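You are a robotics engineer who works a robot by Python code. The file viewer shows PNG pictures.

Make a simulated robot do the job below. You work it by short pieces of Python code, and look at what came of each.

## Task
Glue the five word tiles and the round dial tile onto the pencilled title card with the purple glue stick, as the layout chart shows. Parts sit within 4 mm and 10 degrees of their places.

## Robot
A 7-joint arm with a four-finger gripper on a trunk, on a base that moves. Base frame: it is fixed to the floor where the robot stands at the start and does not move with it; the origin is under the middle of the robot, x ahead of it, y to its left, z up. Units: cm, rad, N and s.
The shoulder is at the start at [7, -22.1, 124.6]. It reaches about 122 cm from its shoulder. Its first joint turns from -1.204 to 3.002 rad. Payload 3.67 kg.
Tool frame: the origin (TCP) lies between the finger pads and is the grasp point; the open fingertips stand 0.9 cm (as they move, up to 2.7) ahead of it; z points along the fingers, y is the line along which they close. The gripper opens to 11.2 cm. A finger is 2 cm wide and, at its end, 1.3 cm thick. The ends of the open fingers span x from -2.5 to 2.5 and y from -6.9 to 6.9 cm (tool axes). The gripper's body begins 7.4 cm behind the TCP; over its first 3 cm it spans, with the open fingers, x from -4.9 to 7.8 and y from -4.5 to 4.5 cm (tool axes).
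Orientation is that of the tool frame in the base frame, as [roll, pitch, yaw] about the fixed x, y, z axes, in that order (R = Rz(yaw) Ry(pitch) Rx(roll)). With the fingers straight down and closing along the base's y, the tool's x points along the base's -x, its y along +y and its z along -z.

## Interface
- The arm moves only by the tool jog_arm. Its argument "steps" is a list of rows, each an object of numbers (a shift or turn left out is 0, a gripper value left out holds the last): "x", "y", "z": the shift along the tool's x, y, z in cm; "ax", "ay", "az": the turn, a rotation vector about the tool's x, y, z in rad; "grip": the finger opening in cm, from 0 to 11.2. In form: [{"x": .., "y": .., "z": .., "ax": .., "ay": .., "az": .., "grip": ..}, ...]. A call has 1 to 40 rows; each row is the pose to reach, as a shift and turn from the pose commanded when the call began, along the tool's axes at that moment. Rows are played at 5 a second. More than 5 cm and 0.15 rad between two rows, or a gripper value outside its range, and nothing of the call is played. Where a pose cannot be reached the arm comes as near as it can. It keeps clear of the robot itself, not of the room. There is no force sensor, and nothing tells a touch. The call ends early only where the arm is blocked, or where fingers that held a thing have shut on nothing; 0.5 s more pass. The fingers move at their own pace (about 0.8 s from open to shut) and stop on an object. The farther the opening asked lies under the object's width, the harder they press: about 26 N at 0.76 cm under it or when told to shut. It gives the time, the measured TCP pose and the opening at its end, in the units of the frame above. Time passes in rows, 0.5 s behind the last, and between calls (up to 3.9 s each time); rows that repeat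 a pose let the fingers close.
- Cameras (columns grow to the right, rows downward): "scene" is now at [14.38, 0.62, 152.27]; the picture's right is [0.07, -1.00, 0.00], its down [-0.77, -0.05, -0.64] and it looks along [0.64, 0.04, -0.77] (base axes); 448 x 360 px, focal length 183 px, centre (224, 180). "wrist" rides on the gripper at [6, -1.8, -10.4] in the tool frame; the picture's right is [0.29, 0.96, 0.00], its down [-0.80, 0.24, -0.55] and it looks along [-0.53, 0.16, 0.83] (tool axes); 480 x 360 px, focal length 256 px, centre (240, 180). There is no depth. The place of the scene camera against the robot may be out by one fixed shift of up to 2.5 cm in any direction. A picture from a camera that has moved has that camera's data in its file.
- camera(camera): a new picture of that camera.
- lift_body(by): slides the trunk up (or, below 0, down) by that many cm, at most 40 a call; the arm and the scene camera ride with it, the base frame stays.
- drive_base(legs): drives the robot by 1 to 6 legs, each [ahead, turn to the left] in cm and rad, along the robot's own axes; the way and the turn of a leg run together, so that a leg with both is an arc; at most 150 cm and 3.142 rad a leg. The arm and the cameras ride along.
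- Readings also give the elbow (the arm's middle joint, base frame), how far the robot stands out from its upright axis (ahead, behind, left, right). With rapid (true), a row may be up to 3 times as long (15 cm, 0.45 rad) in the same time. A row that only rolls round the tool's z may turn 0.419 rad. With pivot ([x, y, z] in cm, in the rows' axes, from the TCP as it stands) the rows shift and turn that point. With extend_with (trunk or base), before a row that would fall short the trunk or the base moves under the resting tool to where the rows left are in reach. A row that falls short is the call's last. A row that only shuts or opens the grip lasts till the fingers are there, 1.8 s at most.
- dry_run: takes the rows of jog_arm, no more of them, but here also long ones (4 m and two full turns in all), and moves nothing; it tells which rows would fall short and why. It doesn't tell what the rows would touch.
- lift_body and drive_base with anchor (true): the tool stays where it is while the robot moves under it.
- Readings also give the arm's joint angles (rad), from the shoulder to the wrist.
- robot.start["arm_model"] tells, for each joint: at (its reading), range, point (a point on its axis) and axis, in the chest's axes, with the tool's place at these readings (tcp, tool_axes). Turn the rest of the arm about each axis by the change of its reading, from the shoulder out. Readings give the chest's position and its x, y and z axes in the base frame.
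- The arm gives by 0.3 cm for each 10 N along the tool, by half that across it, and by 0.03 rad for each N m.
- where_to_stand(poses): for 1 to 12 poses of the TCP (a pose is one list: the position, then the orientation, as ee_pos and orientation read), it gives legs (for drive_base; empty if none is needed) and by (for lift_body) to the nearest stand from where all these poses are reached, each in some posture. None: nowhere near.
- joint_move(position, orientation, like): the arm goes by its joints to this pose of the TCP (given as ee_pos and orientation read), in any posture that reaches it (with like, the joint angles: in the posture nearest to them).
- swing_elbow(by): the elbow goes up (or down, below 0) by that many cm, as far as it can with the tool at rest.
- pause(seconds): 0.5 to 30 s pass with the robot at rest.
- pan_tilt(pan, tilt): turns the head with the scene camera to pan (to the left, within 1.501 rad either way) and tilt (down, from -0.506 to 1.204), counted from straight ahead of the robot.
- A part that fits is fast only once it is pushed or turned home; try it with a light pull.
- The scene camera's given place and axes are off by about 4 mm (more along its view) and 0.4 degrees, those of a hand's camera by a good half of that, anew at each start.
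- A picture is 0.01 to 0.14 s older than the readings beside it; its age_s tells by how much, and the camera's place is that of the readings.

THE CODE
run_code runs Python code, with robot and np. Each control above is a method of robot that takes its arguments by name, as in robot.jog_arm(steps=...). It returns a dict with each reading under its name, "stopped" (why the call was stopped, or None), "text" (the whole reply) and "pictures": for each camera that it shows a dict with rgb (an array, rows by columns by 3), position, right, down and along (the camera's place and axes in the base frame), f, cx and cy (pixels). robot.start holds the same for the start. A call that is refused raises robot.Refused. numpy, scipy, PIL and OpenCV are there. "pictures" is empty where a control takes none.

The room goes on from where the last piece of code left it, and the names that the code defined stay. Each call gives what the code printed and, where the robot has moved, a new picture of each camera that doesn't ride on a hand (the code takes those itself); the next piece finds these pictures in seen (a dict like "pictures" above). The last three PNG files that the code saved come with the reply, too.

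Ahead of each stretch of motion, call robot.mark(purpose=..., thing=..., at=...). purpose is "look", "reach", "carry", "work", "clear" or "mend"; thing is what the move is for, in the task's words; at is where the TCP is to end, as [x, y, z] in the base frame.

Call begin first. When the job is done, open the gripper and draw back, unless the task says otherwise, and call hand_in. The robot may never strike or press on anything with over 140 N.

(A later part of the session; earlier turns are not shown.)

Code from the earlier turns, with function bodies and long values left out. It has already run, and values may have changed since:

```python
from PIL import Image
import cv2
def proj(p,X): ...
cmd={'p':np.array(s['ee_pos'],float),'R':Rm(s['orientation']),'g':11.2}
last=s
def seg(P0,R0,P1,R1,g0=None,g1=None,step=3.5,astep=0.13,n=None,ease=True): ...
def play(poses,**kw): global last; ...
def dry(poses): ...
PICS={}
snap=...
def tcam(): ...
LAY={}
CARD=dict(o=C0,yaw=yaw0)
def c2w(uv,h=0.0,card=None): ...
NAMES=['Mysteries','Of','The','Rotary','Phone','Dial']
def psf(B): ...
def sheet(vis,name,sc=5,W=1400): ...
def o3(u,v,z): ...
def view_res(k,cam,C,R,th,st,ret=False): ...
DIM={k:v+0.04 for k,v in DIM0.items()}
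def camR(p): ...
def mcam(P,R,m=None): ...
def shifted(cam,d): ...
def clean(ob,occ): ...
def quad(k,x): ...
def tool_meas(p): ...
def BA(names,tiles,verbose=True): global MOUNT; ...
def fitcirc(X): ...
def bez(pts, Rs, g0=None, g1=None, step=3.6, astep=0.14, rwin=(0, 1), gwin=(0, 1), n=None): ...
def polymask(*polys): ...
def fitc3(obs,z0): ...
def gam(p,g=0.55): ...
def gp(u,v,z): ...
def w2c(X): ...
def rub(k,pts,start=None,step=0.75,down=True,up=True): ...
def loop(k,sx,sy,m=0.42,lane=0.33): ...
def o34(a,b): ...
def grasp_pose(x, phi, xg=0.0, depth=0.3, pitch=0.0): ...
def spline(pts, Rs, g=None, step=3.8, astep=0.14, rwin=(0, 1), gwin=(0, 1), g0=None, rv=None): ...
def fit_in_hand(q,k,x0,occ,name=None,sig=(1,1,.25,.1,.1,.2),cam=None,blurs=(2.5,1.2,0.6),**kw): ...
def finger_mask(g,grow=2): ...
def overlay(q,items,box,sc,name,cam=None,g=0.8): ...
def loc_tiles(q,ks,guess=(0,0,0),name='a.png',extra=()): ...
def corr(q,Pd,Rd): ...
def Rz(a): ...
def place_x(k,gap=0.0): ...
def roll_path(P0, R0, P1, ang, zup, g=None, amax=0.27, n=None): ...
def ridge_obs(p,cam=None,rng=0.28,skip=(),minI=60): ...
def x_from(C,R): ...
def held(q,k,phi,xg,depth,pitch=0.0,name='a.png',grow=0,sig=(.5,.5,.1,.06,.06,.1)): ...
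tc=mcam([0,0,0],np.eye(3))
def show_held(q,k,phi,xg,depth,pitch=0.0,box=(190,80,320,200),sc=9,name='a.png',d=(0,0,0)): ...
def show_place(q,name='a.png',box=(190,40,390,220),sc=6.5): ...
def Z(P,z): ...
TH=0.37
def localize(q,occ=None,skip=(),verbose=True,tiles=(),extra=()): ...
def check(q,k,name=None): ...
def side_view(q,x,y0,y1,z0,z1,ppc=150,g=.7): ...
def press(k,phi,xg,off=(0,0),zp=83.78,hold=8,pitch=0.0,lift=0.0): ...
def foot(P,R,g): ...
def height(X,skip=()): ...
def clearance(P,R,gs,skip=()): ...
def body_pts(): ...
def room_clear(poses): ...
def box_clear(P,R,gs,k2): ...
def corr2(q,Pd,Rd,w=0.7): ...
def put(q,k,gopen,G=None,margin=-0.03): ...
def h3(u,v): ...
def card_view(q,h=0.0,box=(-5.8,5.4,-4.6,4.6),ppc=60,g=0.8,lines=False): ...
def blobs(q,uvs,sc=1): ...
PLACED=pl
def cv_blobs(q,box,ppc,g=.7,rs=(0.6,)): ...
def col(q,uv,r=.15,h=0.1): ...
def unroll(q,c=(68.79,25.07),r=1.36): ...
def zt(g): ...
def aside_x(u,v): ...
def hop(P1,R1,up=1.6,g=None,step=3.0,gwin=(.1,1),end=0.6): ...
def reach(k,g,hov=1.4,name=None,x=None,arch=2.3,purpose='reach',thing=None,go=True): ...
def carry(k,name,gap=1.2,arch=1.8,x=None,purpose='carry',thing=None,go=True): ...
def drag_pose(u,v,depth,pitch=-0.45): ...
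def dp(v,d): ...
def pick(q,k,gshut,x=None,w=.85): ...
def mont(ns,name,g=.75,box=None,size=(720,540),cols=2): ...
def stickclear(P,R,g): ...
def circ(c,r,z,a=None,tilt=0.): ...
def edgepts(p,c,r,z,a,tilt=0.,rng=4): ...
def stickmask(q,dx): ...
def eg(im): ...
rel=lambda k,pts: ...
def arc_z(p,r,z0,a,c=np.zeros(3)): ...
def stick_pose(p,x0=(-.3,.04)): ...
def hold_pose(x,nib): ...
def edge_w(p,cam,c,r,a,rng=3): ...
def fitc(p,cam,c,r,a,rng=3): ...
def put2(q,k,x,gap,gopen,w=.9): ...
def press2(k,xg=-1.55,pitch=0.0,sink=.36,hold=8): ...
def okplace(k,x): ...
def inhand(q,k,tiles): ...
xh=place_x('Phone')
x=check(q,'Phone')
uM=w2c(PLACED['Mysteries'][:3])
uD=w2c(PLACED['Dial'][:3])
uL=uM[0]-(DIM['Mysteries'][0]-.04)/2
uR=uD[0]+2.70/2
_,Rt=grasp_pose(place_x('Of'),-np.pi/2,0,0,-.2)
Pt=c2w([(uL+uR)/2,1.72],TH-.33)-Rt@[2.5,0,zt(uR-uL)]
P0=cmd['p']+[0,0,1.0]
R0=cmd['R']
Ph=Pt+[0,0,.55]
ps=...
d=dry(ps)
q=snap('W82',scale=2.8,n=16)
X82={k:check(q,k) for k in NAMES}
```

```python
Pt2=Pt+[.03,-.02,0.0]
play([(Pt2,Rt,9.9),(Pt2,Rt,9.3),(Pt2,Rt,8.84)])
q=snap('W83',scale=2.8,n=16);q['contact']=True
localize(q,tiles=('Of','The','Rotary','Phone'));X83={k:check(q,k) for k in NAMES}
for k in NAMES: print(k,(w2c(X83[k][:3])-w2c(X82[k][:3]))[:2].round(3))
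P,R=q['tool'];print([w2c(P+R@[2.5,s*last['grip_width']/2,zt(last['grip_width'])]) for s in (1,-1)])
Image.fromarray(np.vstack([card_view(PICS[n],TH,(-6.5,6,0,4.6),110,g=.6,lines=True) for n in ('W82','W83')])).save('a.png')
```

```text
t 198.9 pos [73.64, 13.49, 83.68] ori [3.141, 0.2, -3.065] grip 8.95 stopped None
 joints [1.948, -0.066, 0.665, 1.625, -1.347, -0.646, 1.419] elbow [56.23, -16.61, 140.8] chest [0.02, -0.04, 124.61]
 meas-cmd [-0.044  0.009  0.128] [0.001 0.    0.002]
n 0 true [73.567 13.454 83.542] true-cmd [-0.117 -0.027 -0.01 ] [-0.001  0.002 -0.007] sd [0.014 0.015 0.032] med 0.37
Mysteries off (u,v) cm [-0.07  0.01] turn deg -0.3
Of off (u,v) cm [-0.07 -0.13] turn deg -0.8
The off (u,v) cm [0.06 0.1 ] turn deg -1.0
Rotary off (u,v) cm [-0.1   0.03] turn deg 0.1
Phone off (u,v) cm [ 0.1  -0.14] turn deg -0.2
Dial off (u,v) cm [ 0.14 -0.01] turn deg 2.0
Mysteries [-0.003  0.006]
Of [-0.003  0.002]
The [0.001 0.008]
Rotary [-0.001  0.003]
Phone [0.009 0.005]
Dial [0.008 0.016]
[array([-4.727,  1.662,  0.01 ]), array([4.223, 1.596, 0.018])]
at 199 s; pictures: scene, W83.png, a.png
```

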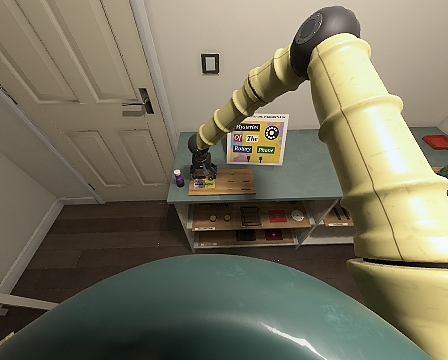

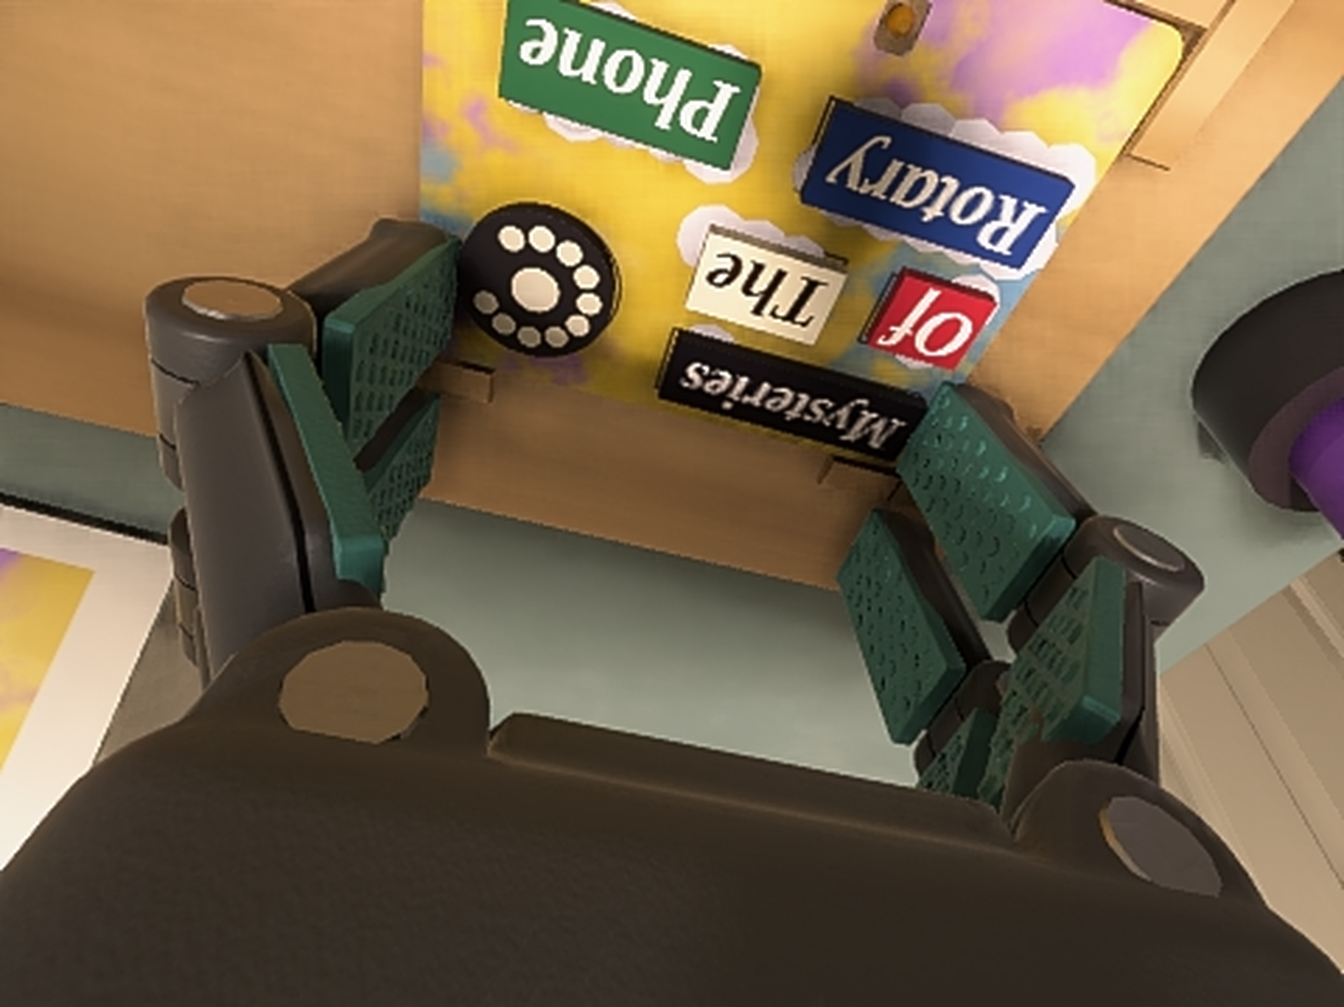

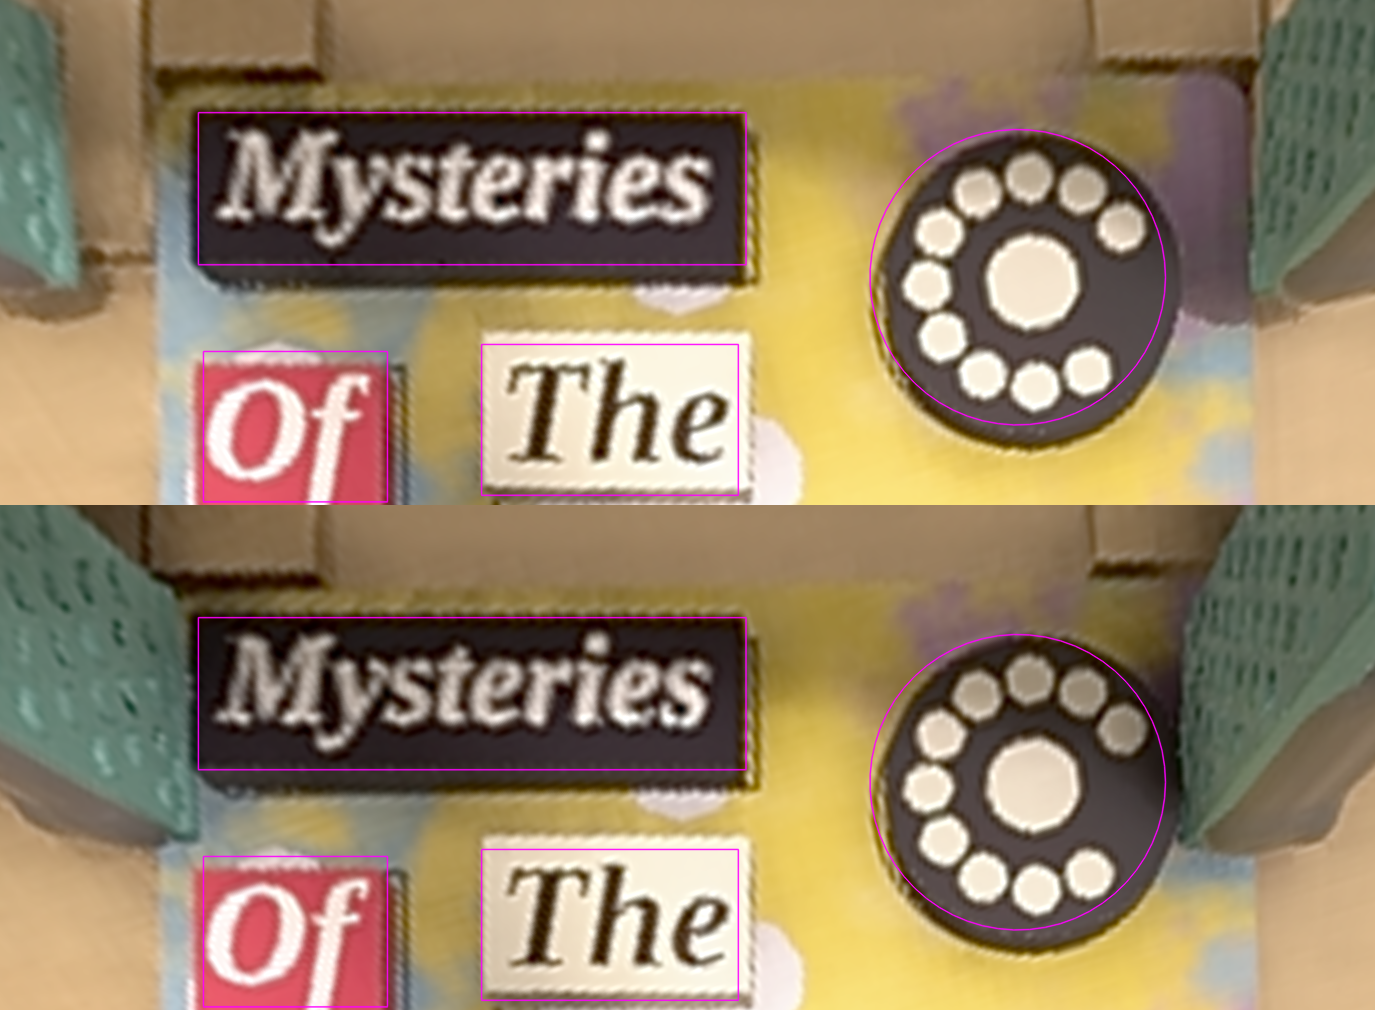

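```python
ims=[]
for n,g in (('W82',9.9),('W46',9.4),('W83',8.84),('W47',8.40)):
    p=PICS[n];ys=np.arange(-8.2,-3.4,.0125);zs=np.arange(-3.2,3.0,.0125)
    Y,Zz=np.meshgrid(ys,zs);X=np.stack([np.full_like(Y,2.5),Y-(g-9)/2,Zz+zt(g)-zt(9)],-1)
    uv=proj(tc,X).astype(np.float32)-.5;ims.append(cv2.remap(gam(p,.6)['rgb'],uv[...,0],uv[...,1],cv2.INTER_CUBIC))
Image.fromarray(np.hstack(ims)).save('a.png')
gr=[(lambda f:np.clip((f[...,1]-f[...,0])/(f[...,1]+f[...,0]+1),-.03,.06).astype(np.float32))(i.astype(float)) for i in ims]
for n,g in zip(('W82','W46','W83','W47'),gr):
    r=cv2.matchTemplate(g[150:440,200:330],gr[3][170:420,220:310],cv2.TM_CCOEFF_NORMED);a,b=np.unravel_index(r.argmax(),r.shape);print(n,'opening over order',-2*(b-20)*.0125,'dz',(a-20)*.0125,r.max())
```

```text
W82 opening over order 0.07500000000000001 dz -0.25 0.94597757
W46 opening over order 0.1 dz -0.25 0.9418681
W83 opening over order 0.15000000000000002 dz -0.25 0.9271752
W47 opening over order 0.0 dz 0.0 0.99999994
at 199 s; pictures: a.png
```

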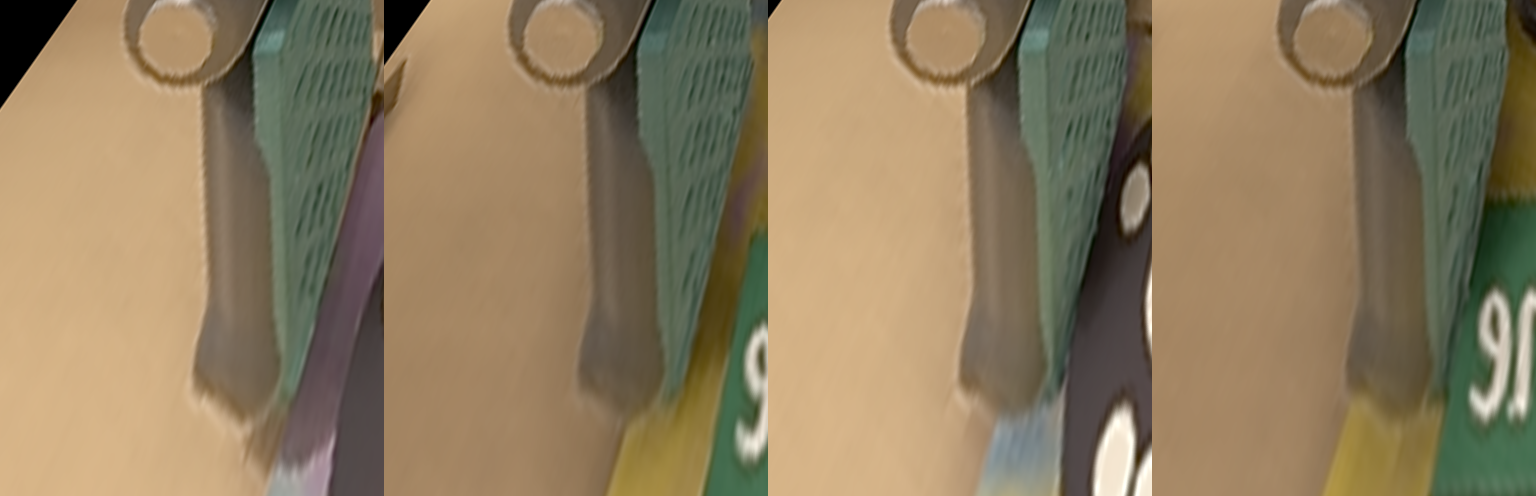

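```python
P0=cmd['p'].copy();R0=cmd['R'];Pe=np.array([61,9,98.])
ps=[(P0,R0,9.9),(P0+[0,0,1.0],R0,None)]+spline([P0+[0,0,1],P0+[-.6,-.2,4],[66,10.8,94.5],Pe],[R0,R0],g=11.2,g0=9.9,gwin=(.1,1),step=3.6)
print(room_clear(ps));d=dry(ps);assert 'every row' in d['text']
robot.mark(purpose='clear',thing='title card',at=Pe.tolist());play(ps)
robot.pause(seconds=15)
q=snap('W84',scale=2.8,n=16);s=snap('S84',cam='scene',scale=0,n=8)
localize(q,tiles=tuple(NAMES));[check(q,k) for k in NAMES]
Image.fromarray(card_view(q,TH,ppc=100,g=.8,lines=True)).save('a.png')
s0=robot.start['pictures']['scene'] if 'scene' in robot.start['pictures'] else PICS['S1']
Image.fromarray(np.vstack([np.array(Image.fromarray(np.asarray(p['rgb']).astype(np.uint8)).crop((150,100,380,255)).resize((1035,697),Image.LANCZOS)) for p in (s0,s)])).save('b.png')
```

```text
{'chart': 11.7, 'stick': 5.9, 'board': 4.1}
every row is in reach
t 201.4 pos [60.9, 8.97, 98.02] ori [3.138, 0.201, -3.065] grip 11.2 stopped None
 joints [2.271, 0.042, 0.735, 2.044, -1.349, -0.651, 1.593] elbow [48.48, -21.85, 156.05] chest [0.06, -0.05, 124.6]
 meas-cmd [-0.1  -0.03  0.02] [ 0.004 -0.001  0.003]
n 0 true [60.766  8.953 97.954] true-cmd [-0.234 -0.047 -0.046] [ 0.002  0.001 -0.006] sd [0.097 0.087 0.1  ] med 0.1
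Mysteries off (u,v) cm [-0.06 -0.02] turn deg -0.7
Of off (u,v) cm [-0.07 -0.14] turn deg -0.6
The off (u,v) cm [0.05 0.08] turn deg -0.3
Rotary off (u,v) cm [-0.08  0.04] turn deg 0.2
Phone off (u,v) cm [ 0.08 -0.16] turn deg -0.2
Dial off (u,v) cm [ 0.12 -0.04] turn deg 2.0
at 216 s; pictures: scene, W84.png, a.png, b.png
```

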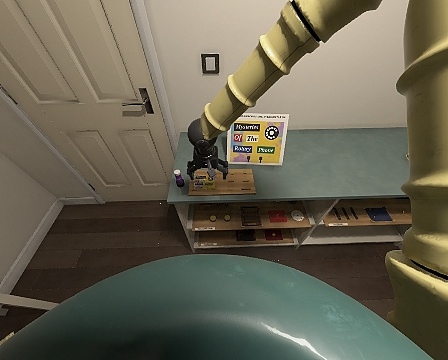

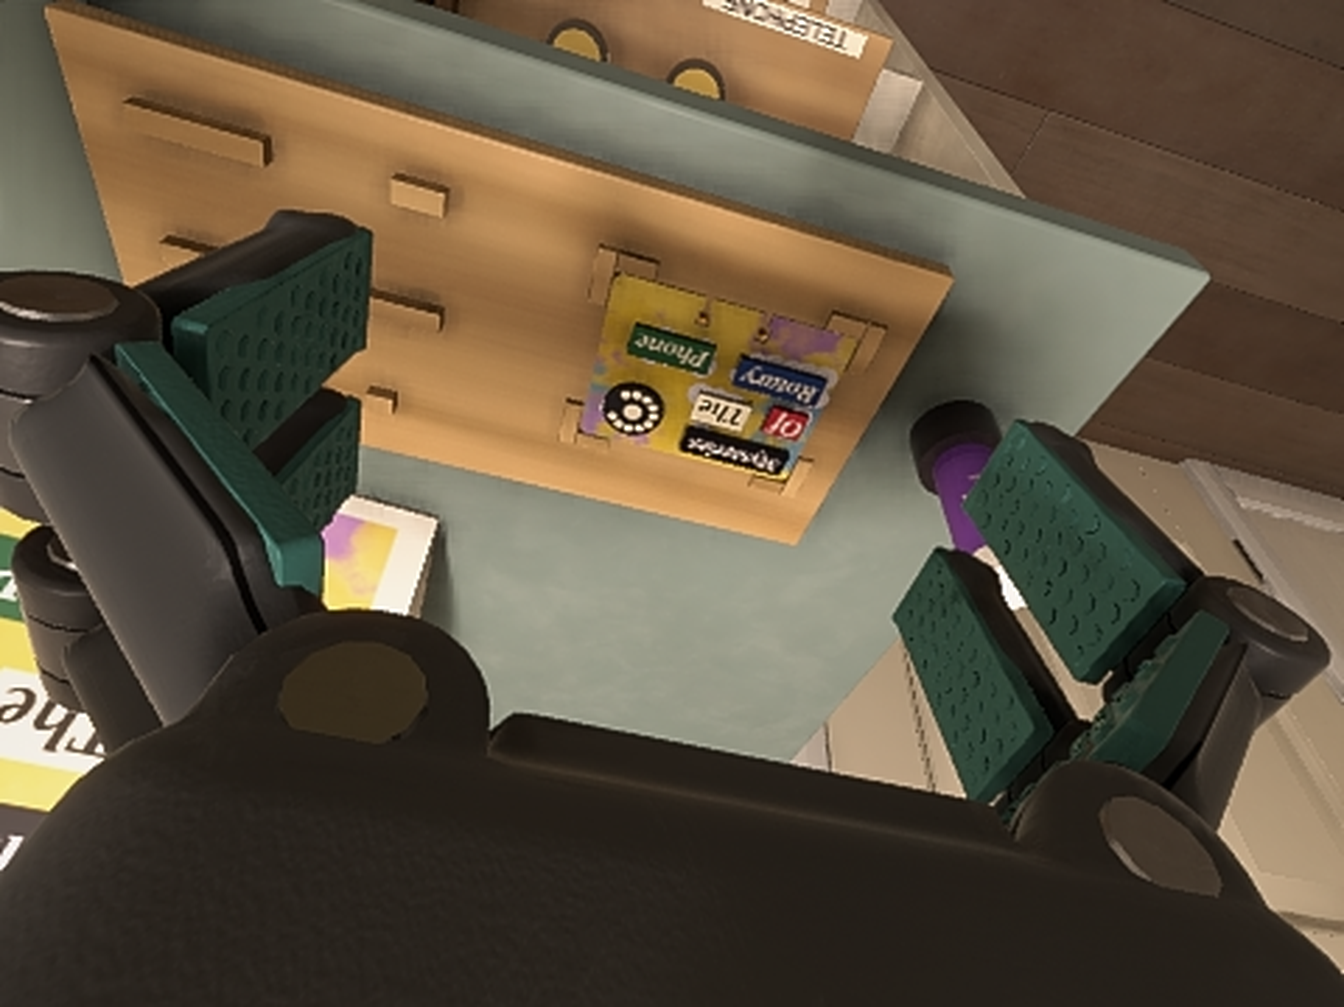

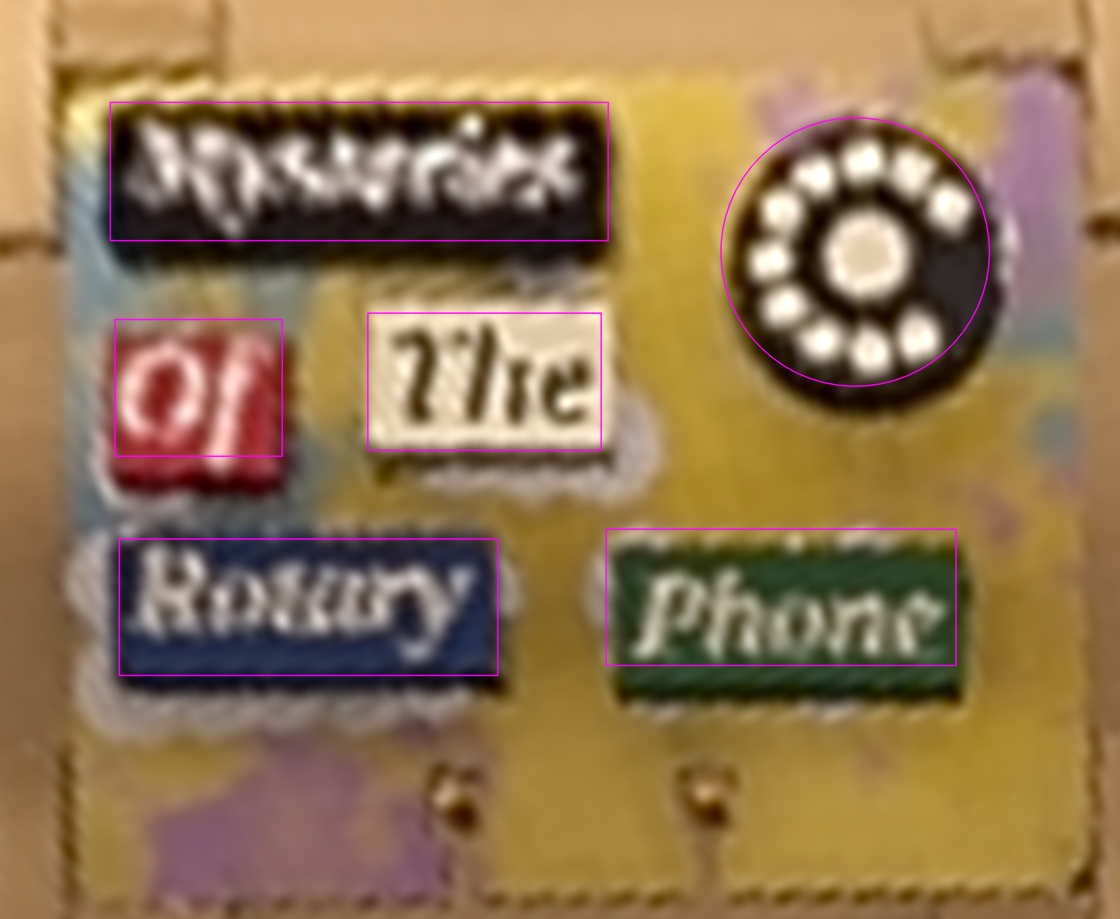

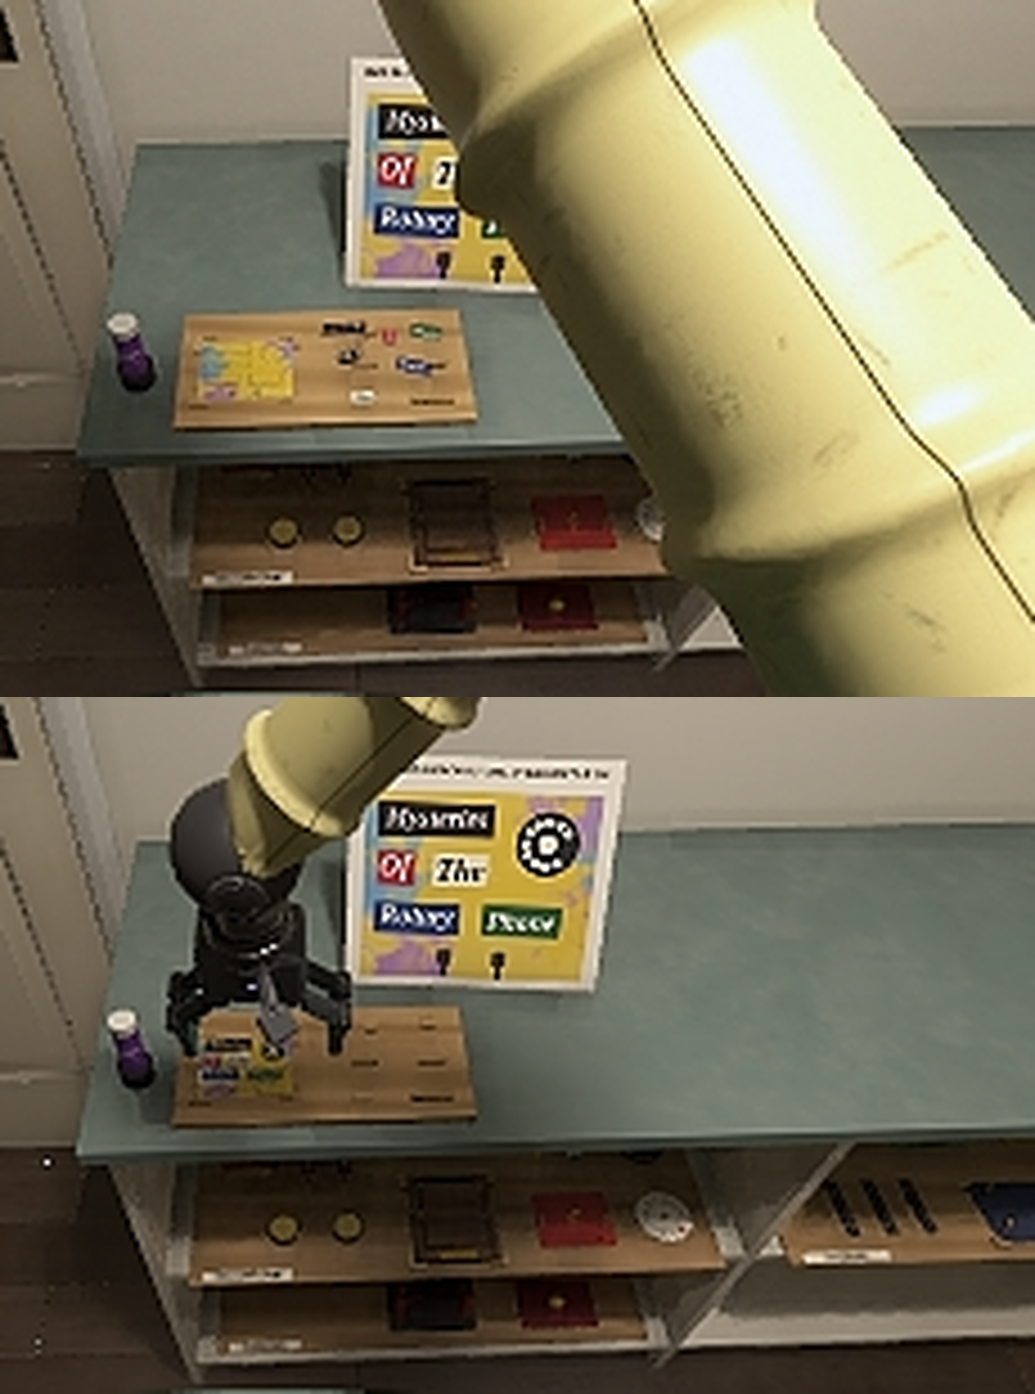

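Request:
hand_in()

```text
Handed in.
```

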